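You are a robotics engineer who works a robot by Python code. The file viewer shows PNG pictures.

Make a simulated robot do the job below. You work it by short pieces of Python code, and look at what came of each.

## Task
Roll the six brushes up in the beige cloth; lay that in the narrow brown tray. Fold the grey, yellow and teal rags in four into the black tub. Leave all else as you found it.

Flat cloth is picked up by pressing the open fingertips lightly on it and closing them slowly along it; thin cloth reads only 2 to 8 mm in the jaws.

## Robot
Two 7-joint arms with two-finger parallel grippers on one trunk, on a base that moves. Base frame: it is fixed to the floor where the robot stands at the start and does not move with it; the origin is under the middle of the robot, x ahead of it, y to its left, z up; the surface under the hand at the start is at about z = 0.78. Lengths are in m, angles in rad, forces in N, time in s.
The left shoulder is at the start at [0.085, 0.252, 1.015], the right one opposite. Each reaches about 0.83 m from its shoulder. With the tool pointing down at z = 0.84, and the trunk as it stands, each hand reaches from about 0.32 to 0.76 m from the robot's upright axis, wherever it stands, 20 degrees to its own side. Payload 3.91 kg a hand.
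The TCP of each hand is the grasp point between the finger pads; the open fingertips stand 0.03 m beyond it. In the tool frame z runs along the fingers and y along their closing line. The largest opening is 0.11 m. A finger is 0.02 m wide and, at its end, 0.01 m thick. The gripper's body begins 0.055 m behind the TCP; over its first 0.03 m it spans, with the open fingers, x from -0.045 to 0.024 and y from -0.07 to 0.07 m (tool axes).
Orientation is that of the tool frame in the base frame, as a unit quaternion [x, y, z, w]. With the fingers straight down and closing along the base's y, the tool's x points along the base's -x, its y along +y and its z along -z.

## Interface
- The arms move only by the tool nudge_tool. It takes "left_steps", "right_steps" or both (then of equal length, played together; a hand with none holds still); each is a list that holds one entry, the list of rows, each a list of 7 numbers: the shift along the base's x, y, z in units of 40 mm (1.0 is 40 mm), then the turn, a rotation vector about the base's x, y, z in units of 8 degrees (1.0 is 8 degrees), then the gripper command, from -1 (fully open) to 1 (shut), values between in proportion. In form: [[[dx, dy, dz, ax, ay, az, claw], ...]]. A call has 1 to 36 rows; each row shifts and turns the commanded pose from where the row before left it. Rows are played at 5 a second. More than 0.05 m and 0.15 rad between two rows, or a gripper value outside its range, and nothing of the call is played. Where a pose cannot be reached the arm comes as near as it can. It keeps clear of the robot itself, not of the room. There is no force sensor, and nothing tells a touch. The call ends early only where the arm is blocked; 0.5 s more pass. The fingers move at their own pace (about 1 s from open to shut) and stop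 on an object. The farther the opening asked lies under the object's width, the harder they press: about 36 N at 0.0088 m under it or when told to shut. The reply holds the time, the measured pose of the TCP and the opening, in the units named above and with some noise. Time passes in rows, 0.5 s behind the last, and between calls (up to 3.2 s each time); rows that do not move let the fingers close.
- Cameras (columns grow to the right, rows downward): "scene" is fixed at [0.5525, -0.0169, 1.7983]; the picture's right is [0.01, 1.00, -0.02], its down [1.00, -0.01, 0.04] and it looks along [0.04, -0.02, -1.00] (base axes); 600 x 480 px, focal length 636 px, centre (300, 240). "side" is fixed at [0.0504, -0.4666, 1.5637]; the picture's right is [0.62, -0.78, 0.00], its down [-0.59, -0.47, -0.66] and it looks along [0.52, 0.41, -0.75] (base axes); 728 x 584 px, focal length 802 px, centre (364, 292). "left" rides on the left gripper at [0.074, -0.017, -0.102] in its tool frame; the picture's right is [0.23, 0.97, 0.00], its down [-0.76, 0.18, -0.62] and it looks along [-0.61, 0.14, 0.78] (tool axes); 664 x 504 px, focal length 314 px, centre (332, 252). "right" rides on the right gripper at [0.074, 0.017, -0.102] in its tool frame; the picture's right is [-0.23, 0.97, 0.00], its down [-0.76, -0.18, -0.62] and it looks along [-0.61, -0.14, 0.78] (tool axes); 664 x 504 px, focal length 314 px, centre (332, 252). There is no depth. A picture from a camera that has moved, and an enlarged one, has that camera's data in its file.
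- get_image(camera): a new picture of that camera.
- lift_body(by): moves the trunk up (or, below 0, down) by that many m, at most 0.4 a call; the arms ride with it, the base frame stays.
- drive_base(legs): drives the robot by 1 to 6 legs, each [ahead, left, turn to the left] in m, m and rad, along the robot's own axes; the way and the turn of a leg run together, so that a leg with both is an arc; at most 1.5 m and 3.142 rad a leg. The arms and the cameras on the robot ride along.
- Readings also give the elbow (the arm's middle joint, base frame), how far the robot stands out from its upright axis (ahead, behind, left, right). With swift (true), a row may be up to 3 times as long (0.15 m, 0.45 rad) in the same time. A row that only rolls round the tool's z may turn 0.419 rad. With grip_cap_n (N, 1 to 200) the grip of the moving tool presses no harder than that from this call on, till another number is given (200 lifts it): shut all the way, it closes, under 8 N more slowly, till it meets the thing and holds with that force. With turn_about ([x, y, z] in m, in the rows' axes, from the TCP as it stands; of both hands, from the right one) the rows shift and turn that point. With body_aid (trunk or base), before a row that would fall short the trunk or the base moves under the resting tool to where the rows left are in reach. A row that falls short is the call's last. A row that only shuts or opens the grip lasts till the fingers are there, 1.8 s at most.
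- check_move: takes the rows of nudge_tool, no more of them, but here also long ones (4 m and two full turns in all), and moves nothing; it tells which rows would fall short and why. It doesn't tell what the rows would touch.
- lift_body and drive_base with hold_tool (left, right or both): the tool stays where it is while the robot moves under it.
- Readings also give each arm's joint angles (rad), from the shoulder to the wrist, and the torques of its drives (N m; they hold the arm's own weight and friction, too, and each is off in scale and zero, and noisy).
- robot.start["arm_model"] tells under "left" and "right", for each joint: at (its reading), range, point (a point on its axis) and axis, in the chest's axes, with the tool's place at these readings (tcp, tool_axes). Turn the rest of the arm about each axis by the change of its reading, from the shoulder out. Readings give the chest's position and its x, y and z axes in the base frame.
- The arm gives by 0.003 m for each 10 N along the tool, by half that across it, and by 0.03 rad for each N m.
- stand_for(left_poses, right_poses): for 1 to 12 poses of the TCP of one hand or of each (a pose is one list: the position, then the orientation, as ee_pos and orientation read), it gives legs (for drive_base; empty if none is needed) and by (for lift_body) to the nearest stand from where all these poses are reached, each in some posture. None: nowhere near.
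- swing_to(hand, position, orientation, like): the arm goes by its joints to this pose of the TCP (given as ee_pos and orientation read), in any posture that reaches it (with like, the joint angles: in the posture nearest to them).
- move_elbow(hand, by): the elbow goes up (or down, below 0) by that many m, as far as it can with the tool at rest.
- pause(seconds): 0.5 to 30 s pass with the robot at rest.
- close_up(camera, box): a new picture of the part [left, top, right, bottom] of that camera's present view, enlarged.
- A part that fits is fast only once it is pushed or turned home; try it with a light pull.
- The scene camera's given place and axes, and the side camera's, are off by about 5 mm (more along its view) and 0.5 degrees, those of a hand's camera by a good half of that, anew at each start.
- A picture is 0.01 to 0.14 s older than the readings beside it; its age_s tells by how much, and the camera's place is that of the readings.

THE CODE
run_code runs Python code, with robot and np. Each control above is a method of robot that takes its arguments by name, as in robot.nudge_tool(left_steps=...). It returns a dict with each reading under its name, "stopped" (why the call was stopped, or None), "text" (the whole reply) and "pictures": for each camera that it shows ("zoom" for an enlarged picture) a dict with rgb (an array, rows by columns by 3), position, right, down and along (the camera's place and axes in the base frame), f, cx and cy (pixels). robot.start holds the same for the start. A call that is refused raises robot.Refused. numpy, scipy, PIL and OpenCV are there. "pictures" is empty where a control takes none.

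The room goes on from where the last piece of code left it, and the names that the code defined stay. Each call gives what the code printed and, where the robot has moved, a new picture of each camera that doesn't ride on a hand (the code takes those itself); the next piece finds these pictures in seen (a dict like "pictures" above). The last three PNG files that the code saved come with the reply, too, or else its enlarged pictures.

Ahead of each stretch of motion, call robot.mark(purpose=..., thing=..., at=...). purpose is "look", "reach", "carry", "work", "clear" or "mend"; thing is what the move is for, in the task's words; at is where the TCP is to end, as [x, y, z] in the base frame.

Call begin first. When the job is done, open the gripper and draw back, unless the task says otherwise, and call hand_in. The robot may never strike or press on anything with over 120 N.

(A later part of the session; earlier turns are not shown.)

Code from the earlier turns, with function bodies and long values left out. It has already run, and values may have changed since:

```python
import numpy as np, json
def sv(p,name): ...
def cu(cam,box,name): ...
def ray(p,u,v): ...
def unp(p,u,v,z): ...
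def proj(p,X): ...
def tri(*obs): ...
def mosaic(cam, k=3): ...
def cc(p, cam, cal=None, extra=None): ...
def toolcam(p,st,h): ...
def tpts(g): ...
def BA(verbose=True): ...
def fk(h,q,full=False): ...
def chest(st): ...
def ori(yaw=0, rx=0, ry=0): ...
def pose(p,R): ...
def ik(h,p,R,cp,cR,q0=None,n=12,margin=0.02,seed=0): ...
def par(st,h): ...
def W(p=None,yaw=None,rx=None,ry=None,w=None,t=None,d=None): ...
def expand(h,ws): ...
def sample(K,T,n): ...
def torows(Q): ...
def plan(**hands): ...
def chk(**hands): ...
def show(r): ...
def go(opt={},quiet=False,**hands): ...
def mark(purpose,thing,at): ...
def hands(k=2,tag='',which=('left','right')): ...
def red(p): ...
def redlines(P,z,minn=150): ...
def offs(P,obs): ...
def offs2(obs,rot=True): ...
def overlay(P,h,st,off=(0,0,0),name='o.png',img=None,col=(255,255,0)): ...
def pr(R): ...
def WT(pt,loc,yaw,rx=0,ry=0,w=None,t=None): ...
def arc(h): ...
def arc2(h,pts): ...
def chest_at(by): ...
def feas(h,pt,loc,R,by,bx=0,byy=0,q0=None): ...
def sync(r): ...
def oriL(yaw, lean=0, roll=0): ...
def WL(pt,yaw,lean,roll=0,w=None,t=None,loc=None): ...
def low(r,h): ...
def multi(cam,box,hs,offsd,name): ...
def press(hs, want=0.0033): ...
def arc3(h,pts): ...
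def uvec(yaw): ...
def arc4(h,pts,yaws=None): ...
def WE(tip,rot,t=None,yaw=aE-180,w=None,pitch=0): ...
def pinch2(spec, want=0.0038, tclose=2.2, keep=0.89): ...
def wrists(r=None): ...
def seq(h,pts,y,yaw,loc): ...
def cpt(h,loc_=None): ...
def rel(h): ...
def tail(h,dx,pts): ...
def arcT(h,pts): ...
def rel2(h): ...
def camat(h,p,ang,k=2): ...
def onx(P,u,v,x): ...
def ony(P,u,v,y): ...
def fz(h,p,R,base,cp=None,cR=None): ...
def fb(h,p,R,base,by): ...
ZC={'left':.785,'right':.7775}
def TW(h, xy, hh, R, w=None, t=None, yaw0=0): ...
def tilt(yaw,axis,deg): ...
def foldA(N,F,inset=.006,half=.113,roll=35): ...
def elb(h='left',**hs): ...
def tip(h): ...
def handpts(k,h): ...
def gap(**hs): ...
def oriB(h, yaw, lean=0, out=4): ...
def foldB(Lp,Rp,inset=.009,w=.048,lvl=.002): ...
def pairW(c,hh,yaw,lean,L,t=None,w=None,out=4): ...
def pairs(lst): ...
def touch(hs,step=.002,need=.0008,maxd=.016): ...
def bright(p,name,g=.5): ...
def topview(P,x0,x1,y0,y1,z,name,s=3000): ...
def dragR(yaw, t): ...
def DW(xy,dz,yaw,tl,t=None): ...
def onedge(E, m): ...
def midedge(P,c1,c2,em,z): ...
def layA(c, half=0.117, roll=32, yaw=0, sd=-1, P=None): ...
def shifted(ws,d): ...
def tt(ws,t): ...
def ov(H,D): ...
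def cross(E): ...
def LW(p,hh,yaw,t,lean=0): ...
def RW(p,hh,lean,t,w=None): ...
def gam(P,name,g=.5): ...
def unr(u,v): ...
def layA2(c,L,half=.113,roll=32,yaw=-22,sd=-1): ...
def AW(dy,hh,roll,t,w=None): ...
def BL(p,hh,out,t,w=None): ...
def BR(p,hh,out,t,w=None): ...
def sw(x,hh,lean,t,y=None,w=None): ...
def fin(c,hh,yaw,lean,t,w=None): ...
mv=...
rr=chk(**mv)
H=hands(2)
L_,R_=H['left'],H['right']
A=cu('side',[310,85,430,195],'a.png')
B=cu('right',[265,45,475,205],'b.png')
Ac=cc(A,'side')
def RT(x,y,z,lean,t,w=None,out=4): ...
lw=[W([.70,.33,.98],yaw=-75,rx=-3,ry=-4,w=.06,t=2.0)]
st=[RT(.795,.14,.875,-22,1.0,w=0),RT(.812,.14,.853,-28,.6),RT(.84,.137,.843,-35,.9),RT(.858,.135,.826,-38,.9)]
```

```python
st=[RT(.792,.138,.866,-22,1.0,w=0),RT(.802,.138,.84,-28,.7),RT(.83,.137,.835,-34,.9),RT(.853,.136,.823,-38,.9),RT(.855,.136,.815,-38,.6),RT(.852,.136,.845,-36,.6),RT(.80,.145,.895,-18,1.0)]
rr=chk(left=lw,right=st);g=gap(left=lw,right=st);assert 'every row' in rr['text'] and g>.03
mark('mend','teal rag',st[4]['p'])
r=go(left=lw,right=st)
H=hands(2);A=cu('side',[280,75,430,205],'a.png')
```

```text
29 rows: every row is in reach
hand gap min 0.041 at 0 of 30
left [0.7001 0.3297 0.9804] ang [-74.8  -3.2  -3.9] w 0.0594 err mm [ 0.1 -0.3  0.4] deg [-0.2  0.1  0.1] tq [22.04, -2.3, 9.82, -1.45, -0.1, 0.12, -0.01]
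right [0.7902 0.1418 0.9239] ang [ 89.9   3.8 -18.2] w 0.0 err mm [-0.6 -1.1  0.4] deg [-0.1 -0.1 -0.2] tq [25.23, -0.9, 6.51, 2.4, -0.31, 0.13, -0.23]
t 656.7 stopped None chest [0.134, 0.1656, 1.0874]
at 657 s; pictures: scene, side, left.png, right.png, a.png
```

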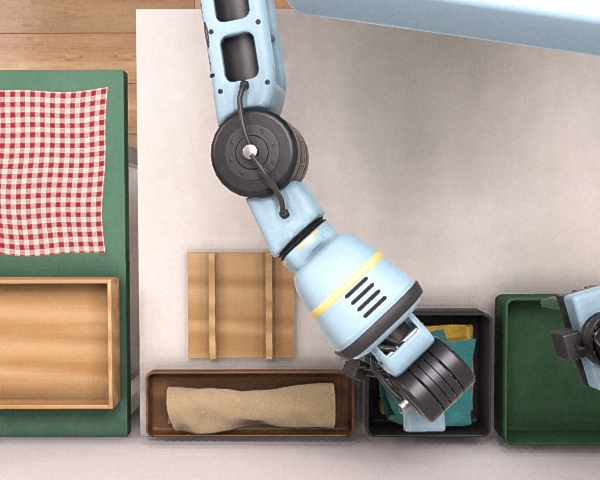

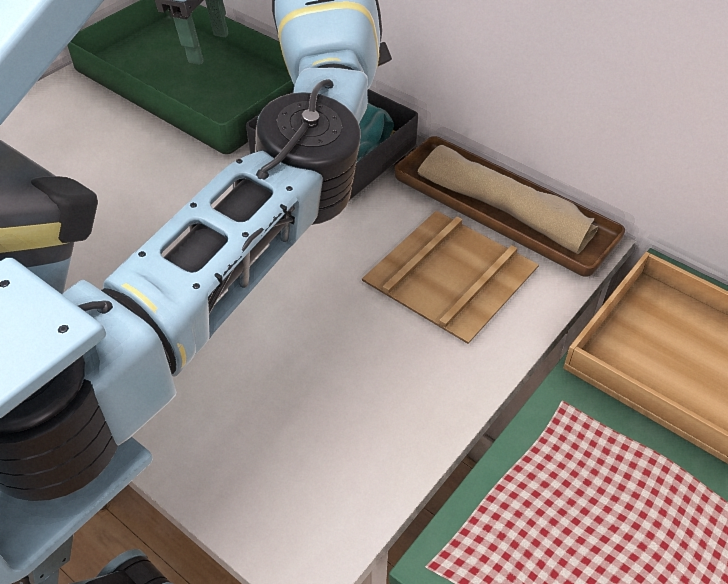

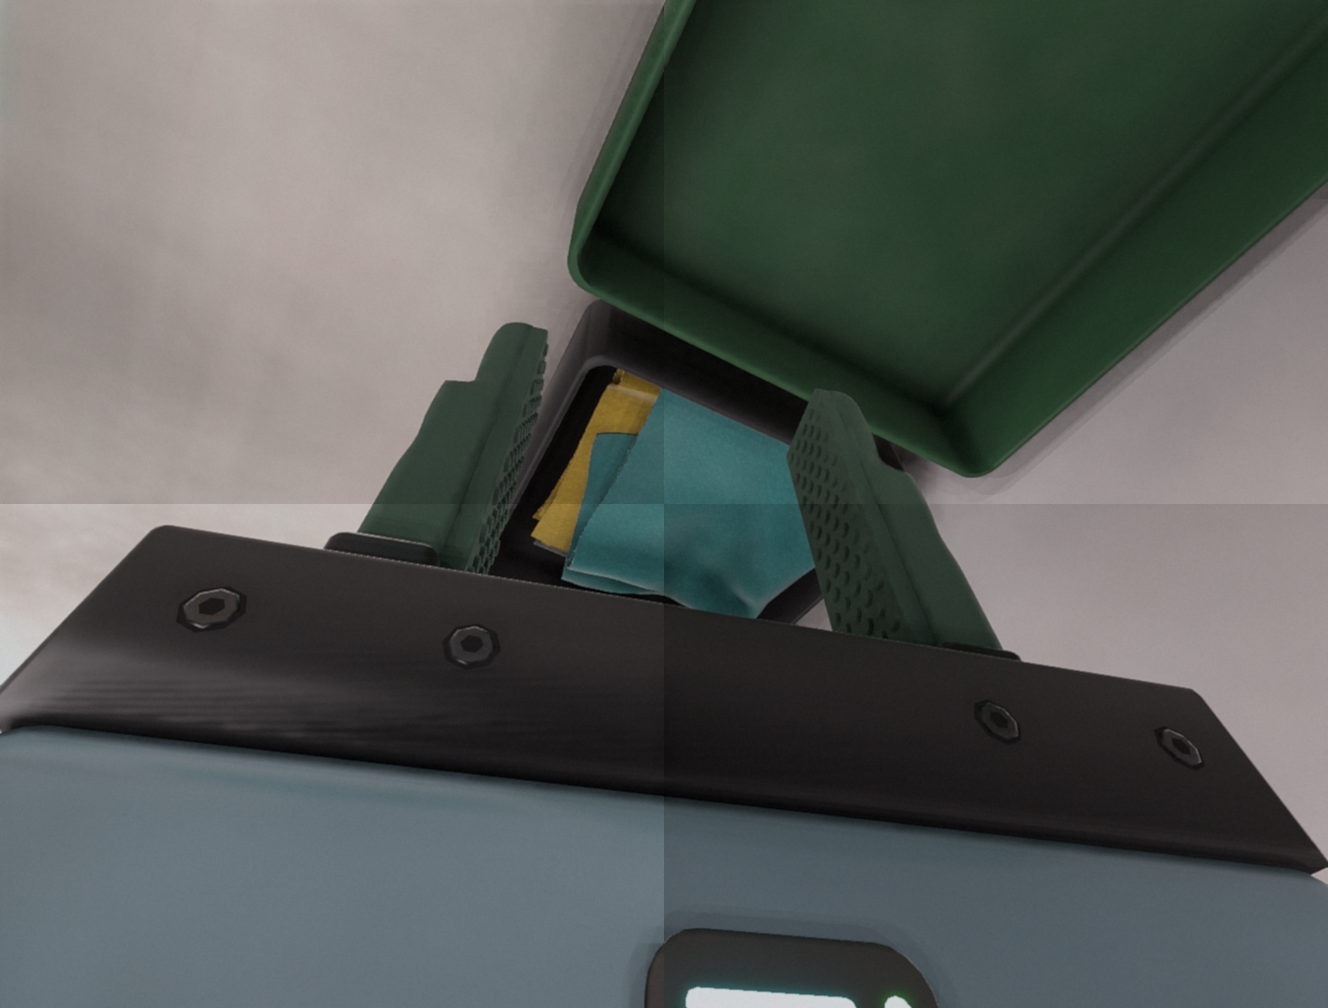

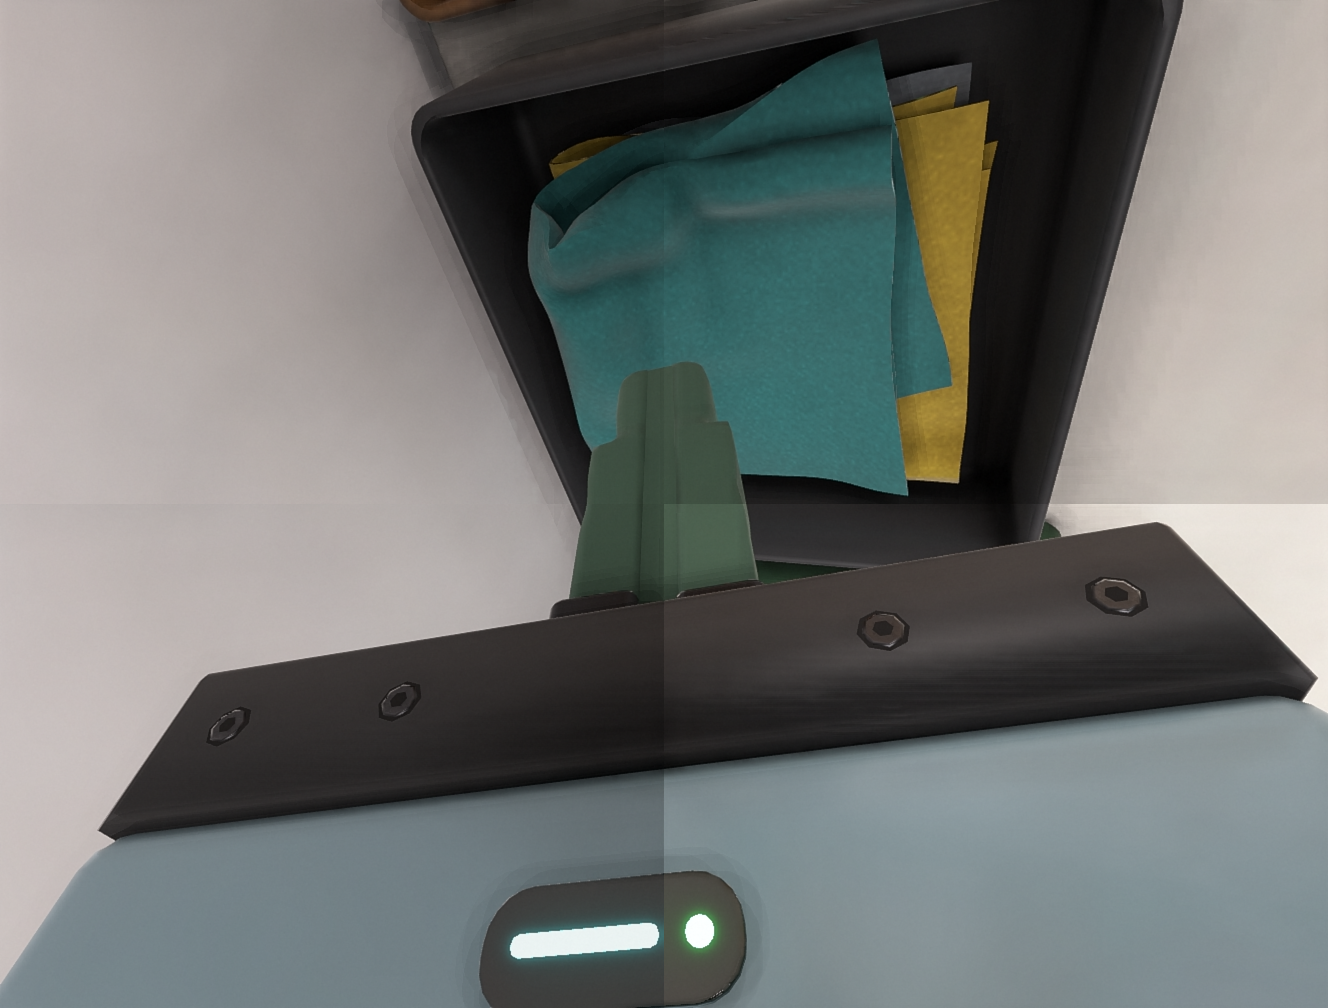

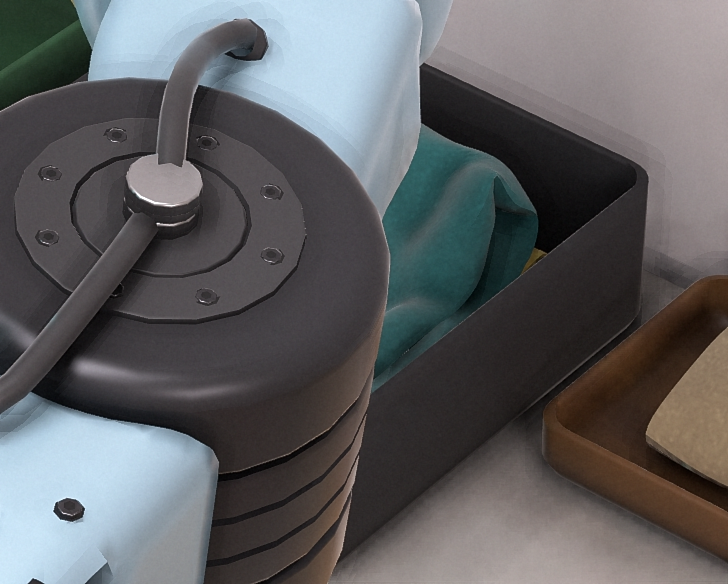

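```python
L_,R_=H['left'],H['right'];Ac=cc(A,'side')
for uv in((495,180),(497,203)):print('cusp',tri((Ac,*uv),(R_,553,248)))
print('low bend',tri((Ac,535,213),(R_,533,207)))
for nm,a,b in(('B',(662,389),(908,495)),('P',(597,434),(951,385)),('top tube end',(570,566),(893,160)),('low tube end',(562,578),(883,62))):print(nm,tri((L_,*a),(R_,*b)))
for nm,uv,zs in(('tube outer',(892,124),(.806,.81)),('flank',(895,212),(.804,.808)),('low outer',(878,40),(.802,.808))):print(nm,[unp(R_,*uv,z).round(3) for z in zs])
B=cu('right',[250,10,510,205],'b.png');C=cu('scene',[355,290,505,440],'c.png')
```

```text
cusp (array([0.8508, 0.1257, 0.836 ]), [0.0001, 0.0001])
cusp (array([0.8626, 0.1331, 0.8163]), [0.0004, 0.0004])
low bend (array([0.8637, 0.1181, 0.8184]), [0.0001, 0.0001])
B (array([0.7453, 0.2531, 0.8088]), [0.0006, 0.0006])
P (array([0.7313, 0.2062, 0.7987]), [0.0001, 0.0001])
top tube end (array([0.7518, 0.1205, 0.8185]), [0.0003, 0.0003])
low tube end (array([0.7546, 0.0991, 0.8109]), [0.0002, 0.0002])
tube outer [array([0.752, 0.115, 0.806]), array([0.752, 0.114, 0.81 ])]
flank [array([0.751, 0.14 , 0.804]), array([0.751, 0.138, 0.808])]
low outer [array([0.756, 0.096, 0.802]), array([0.756, 0.095, 0.808])]
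at 657 s; pictures: b.png, c.png
```

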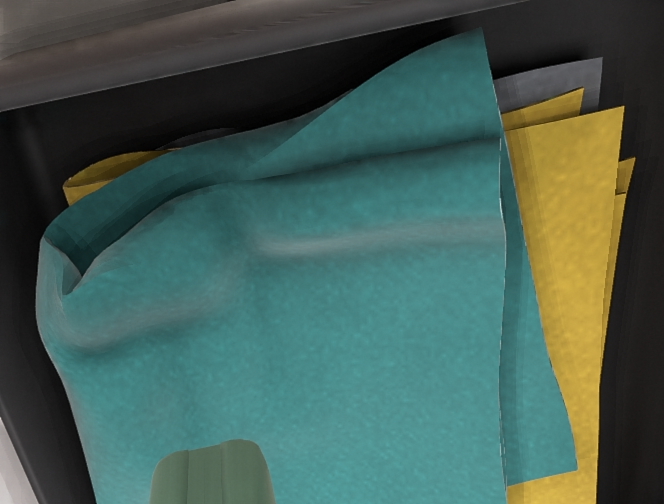

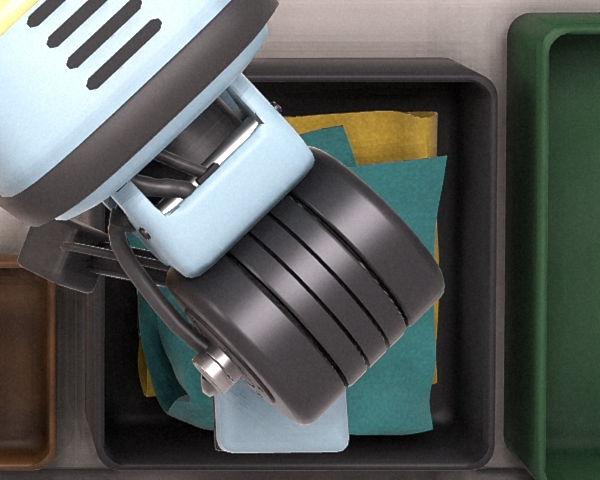

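```python
v=[RT(.77,.162,.84,-8,1.1,out=7),RT(.767,.158,.8105,-6,.8,out=7),RT(.761,.125,.8105,-6,1.4,out=7),RT(.761,.127,.84,-6,.6,out=6),RT(.78,.14,.895,-14,.9,out=4)]
rr=chk(right=v);g=gap(right=v);assert 'every row' in rr['text'] and g>.02
mark('mend','teal rag',v[2]['p'])
r=go(right=v)
H=hands(2);C=cu('scene',[355,290,505,440],'c.png')
```

```text
24 rows: every row is in reach
hand gap min 0.102 at 6 of 25
left [0.7001 0.3295 0.9804] ang [-74.8  -3.2  -3.9] w 0.0594 err mm [ 0.1 -0.5  0.4] deg [-0.2  0.1  0.1] tq [22.3, -2.5, 9.54, -1.27, -0.1, 0.12, 0.03]
right [0.7723 0.1366 0.9238] ang [ 90.1   4.1 -14. ] w 0.0 err mm [-0.5 -1.3 -0.2] deg [0.1 0.  0.1] tq [24.53, -1.57, 6.61, 1.87, -0.21, 0.27, -0.2]
t 662.0 stopped None chest [0.1339, 0.1654, 1.0878]
at 662 s; pictures: scene, side, left.png, right.png, c.png
```

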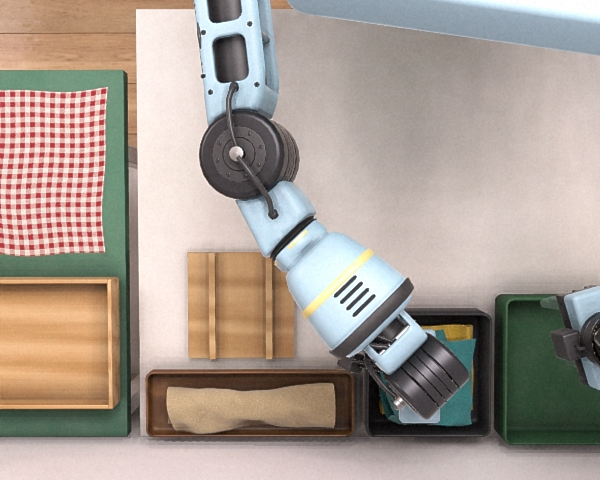

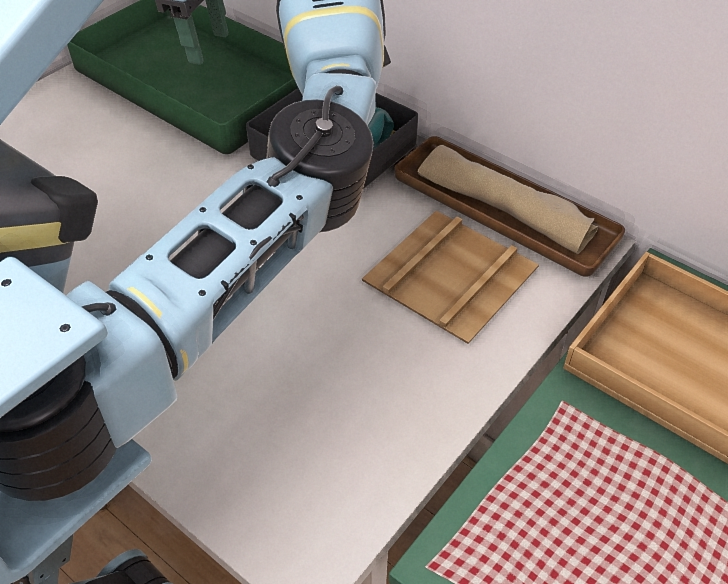

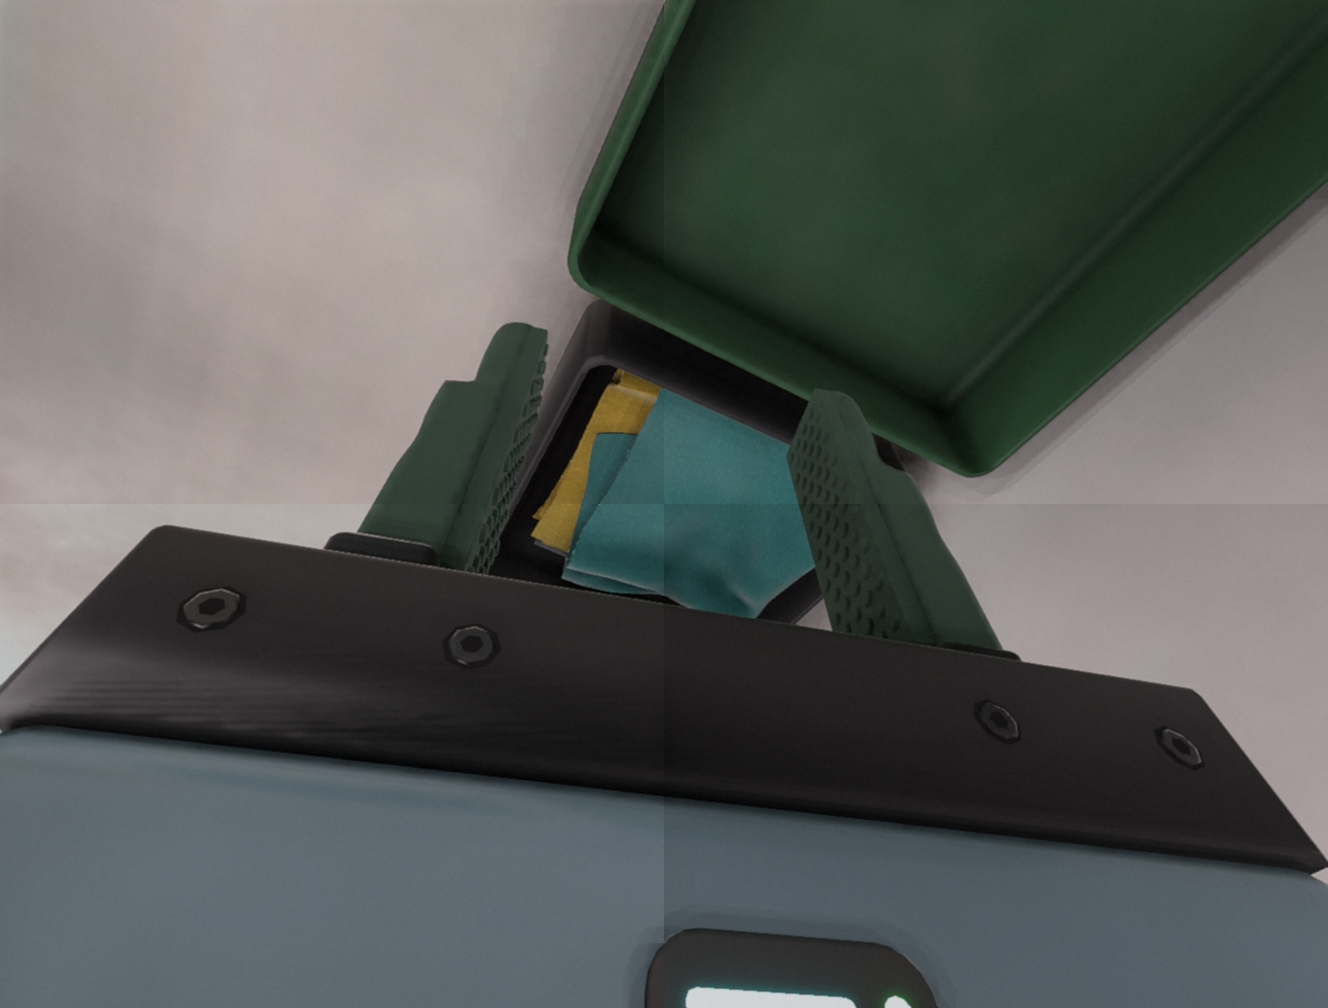

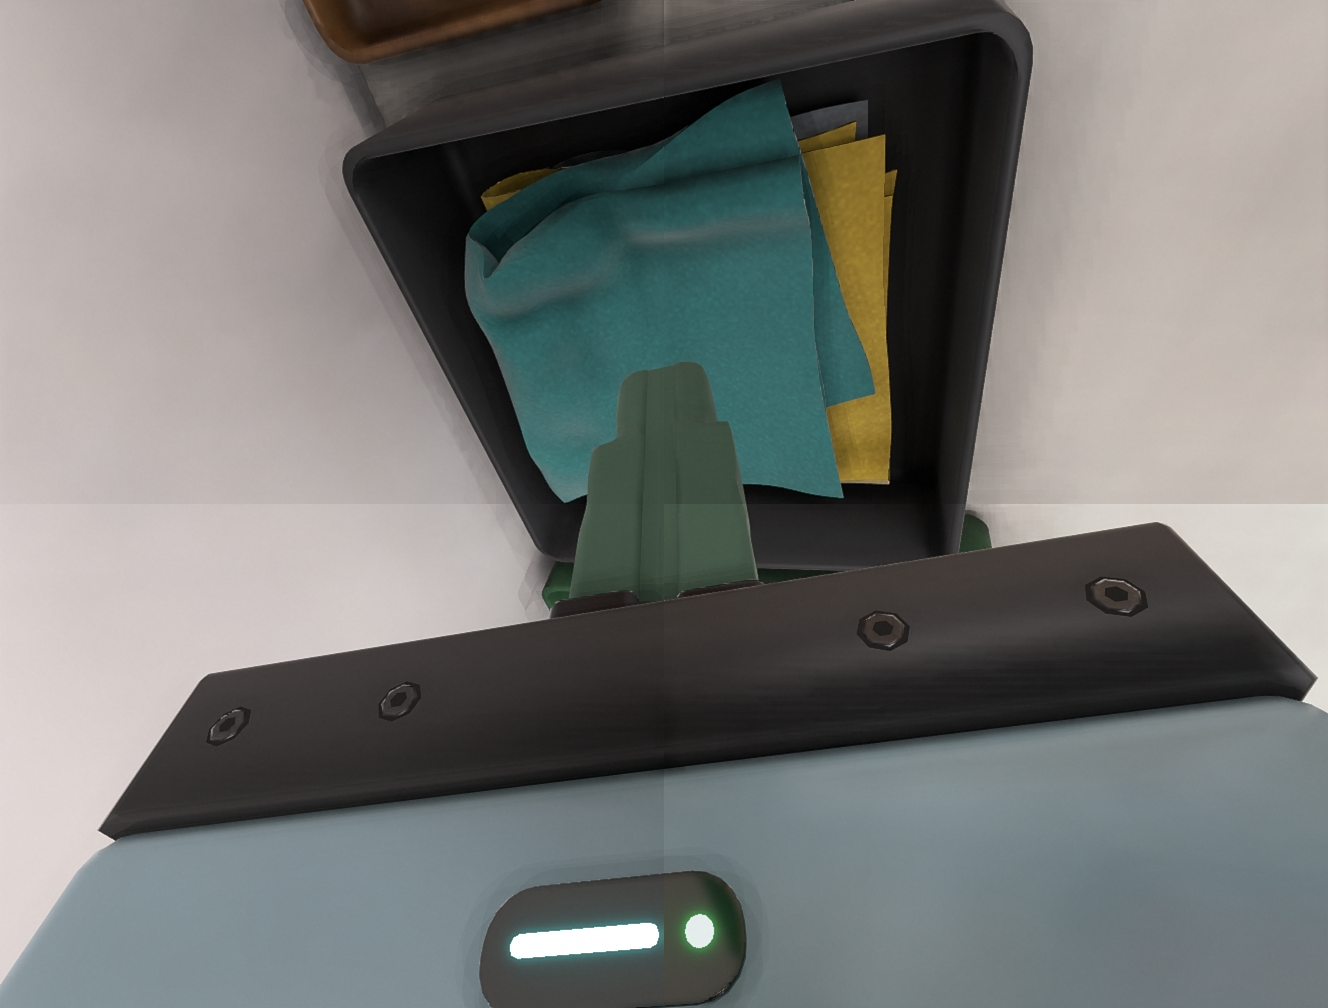

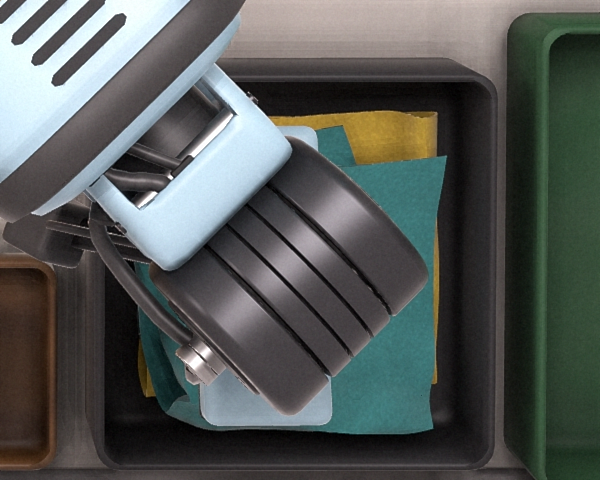

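```python
mv={'right':[W([.70,.07,.975],yaw=75,rx=2,ry=-8,w=.05,t=1.1),W([.55,-.09,.99],yaw=45,rx=0,ry=0,w=.08,t=1.5)],
    'left':[W([.64,.335,.99],yaw=-68,rx=-2,ry=-2,w=.07,t=1.1),W([.55,.33,.99],yaw=-55,rx=0,ry=0,w=.08,t=1.5)]}
rr=chk(**mv);g=gap(**mv);o=elb(**mv)
```

```text
13 rows: every row is in reach
hand gap min 0.109 at 0 of 14
left elbow y max 0.607 end [0.417 0.607 1.15 ] z min 1.134 wrist y max 0.342
at 662 s; pictures: scene, side
```

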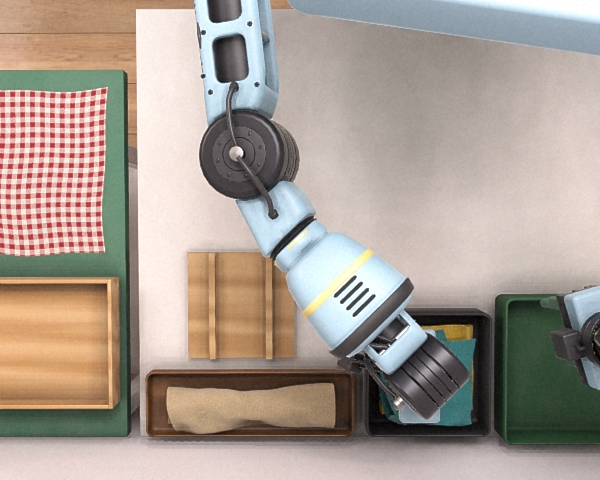

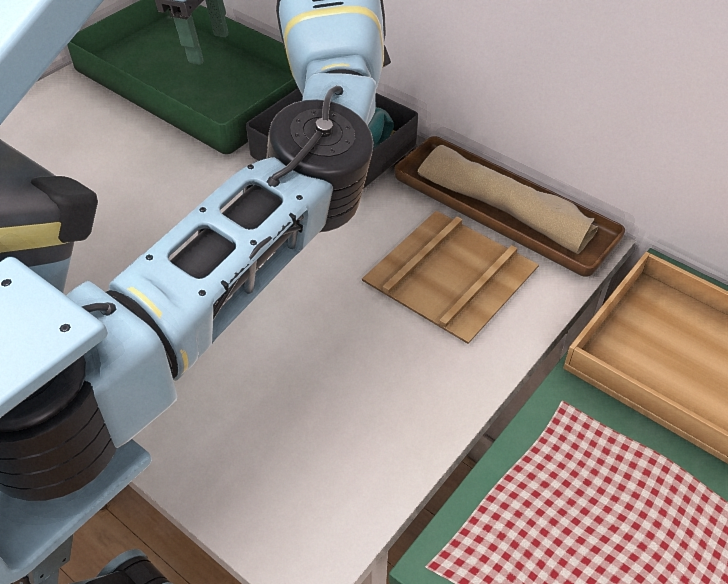

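```python
print(mv)
mark('clear','teal rag',[.55,-.09,.99])
r=go(**mv)
print(r['text'] if isinstance(r,dict) else r)
```

```text
{'right': [{'p': [0.7, 0.07, 0.975], 'yaw': 75, 'rx': 2, 'ry': -8, 'w': 0.05, 't': 1.1, 'd': None}, {'p': [0.55, -0.09, 0.99], 'yaw': 45, 'rx': 0, 'ry': 0, 'w': 0.08, 't': 1.5, 'd': None}], 'left': [{'p': [0.64, 0.335, 0.99], 'yaw': -68, 'rx': -2, 'ry': -2, 'w': 0.07, 't': 1.1, 'd': None}, {'p': [0.55, 0.33, 0.99], 'yaw': -55, 'rx': 0, 'ry': 0, 'w': 0.08, 't': 1.5, 'd': None}]}
left [0.5497 0.33   0.9905] ang [-55.2  -0.2   0.1] w 0.0794 err mm [-0.3  0.   0.5] deg [-0.2  0.1 -0.2] tq [17.44, -3.49, 9.88, -2.33, 0.02, 0.01, -0.04]
right [ 0.5492 -0.0906  0.9904] ang [45.1  0.3 -0. ] w 0.0797 err mm [-0.8 -0.6  0.4] deg [ 0.3 -0.   0.1] tq [16.21, -1.69, 9.04, -0.11, -0.05, 0.06, -0.28]
t 665.1 stopped None chest [0.134, 0.1657, 1.0873]
clock: 665.1
left_ee_pos: [0.5497, 0.33, 0.9905]
left_orientation: [0.463, 0.886, -0.002, 0.0]
left_grip_width: 0.0794
left_joint angles: [2.396, 0.695, -1.599, 1.902, 1.824, -1.641, 0.251]
left_joint torques: [17.44, -3.49, 9.88, -2.33, 0.02, 0.01, -0.04]
left_elbow: [0.416, 0.6071, 1.151]
right_ee_pos: [0.5492, -0.0906, 0.9904]
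right_orientation: [-0.384, 0.924, 0.002, 0.001]
right_grip_width: 0.0797
right_joint angles: [2.218, 0.922, -1.377, 1.941, 1.731, -1.799, 0.257]
right_joint torques: [16.21, -1.69, 9.04, -0.11, -0.05, 0.06, -0.28]
right_elbow: [0.3729, -0.3339, 1.105]
left joints allow a turn about the tool's z of: [3.316, -2.793]
right joints allow a turn about the tool's z of: [2.793, -3.142]
trunk travel left (down, up): [-0.34, 0.174]
robot x, y, heading: [0.0794, 0.169, -0.004]
stands out: [0.53, 0.31, 0.51, 0.57]
chest position: [0.134, 0.1657, 1.0873]
chest axes: [[0.854, -0.001, -0.5203], [0.0011, 1.0, -0.0001], [0.5203, -0.0005, 0.854]]
at 665 s; pictures: scene, side
```

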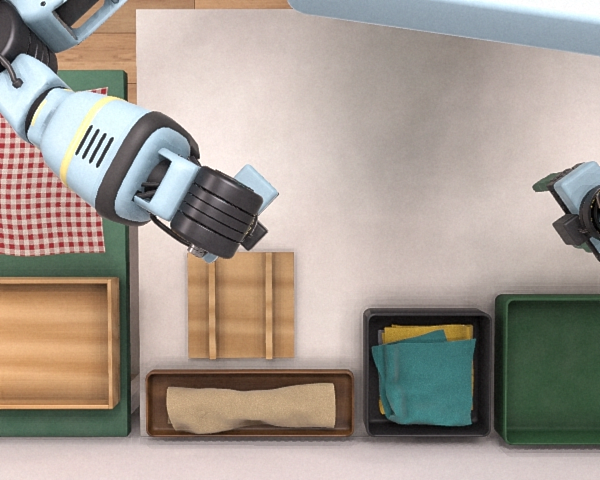

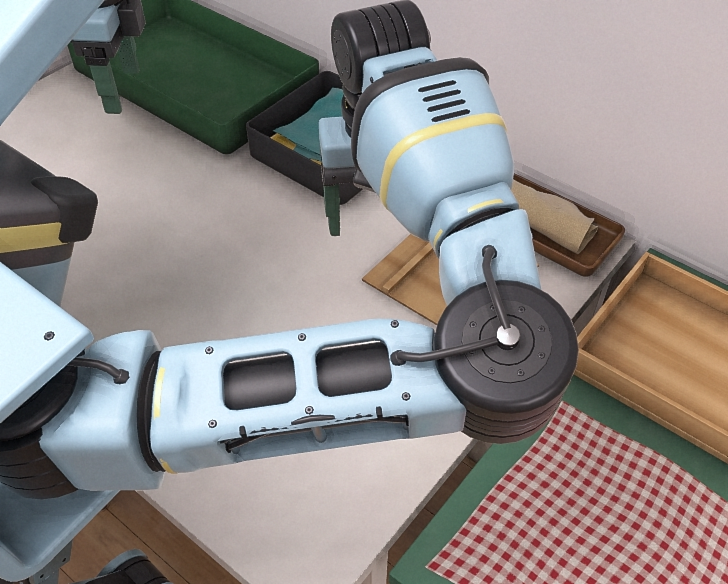

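```python
from PIL import Image
cu('scene',[355,290,505,440],'a.png')
cu('scene',[135,330,365,460],'b.png')
s0=robot.start['pictures']['scene']['rgb']; s1=robot.get_image(camera='scene')['pictures']['scene']['rgb']
Image.fromarray(np.hstack([s0,s1]).astype(np.uint8)).save('c.png')
```

```text
at 665 s; pictures: a.png, b.png, c.png
```

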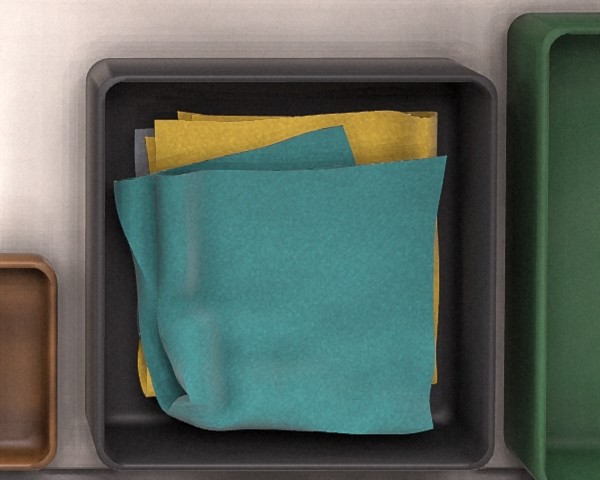

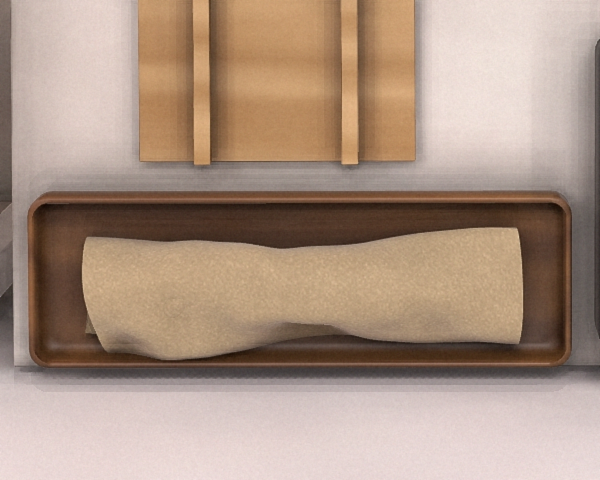

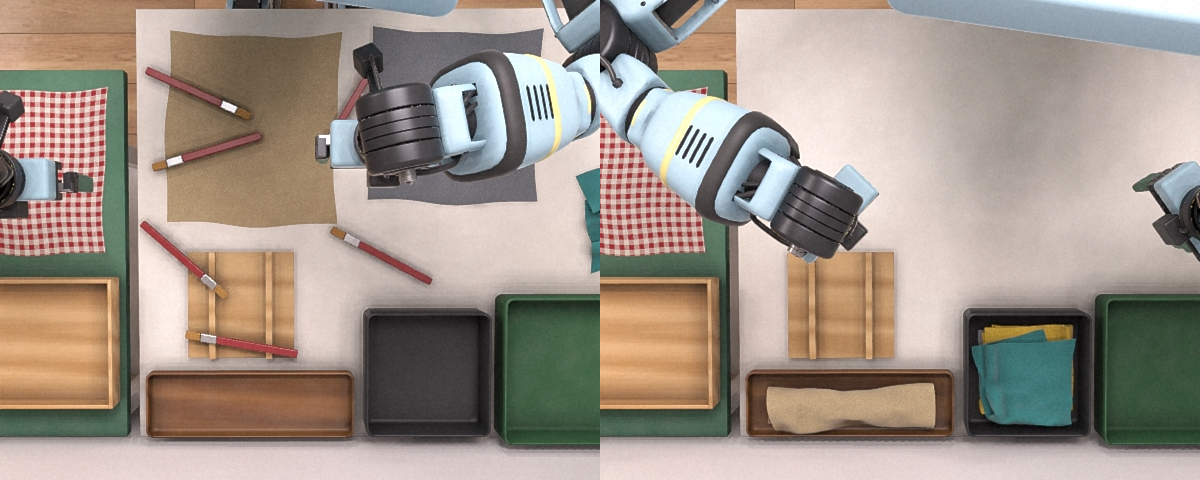

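Request:
hand_in()

```text
Handed in.
```

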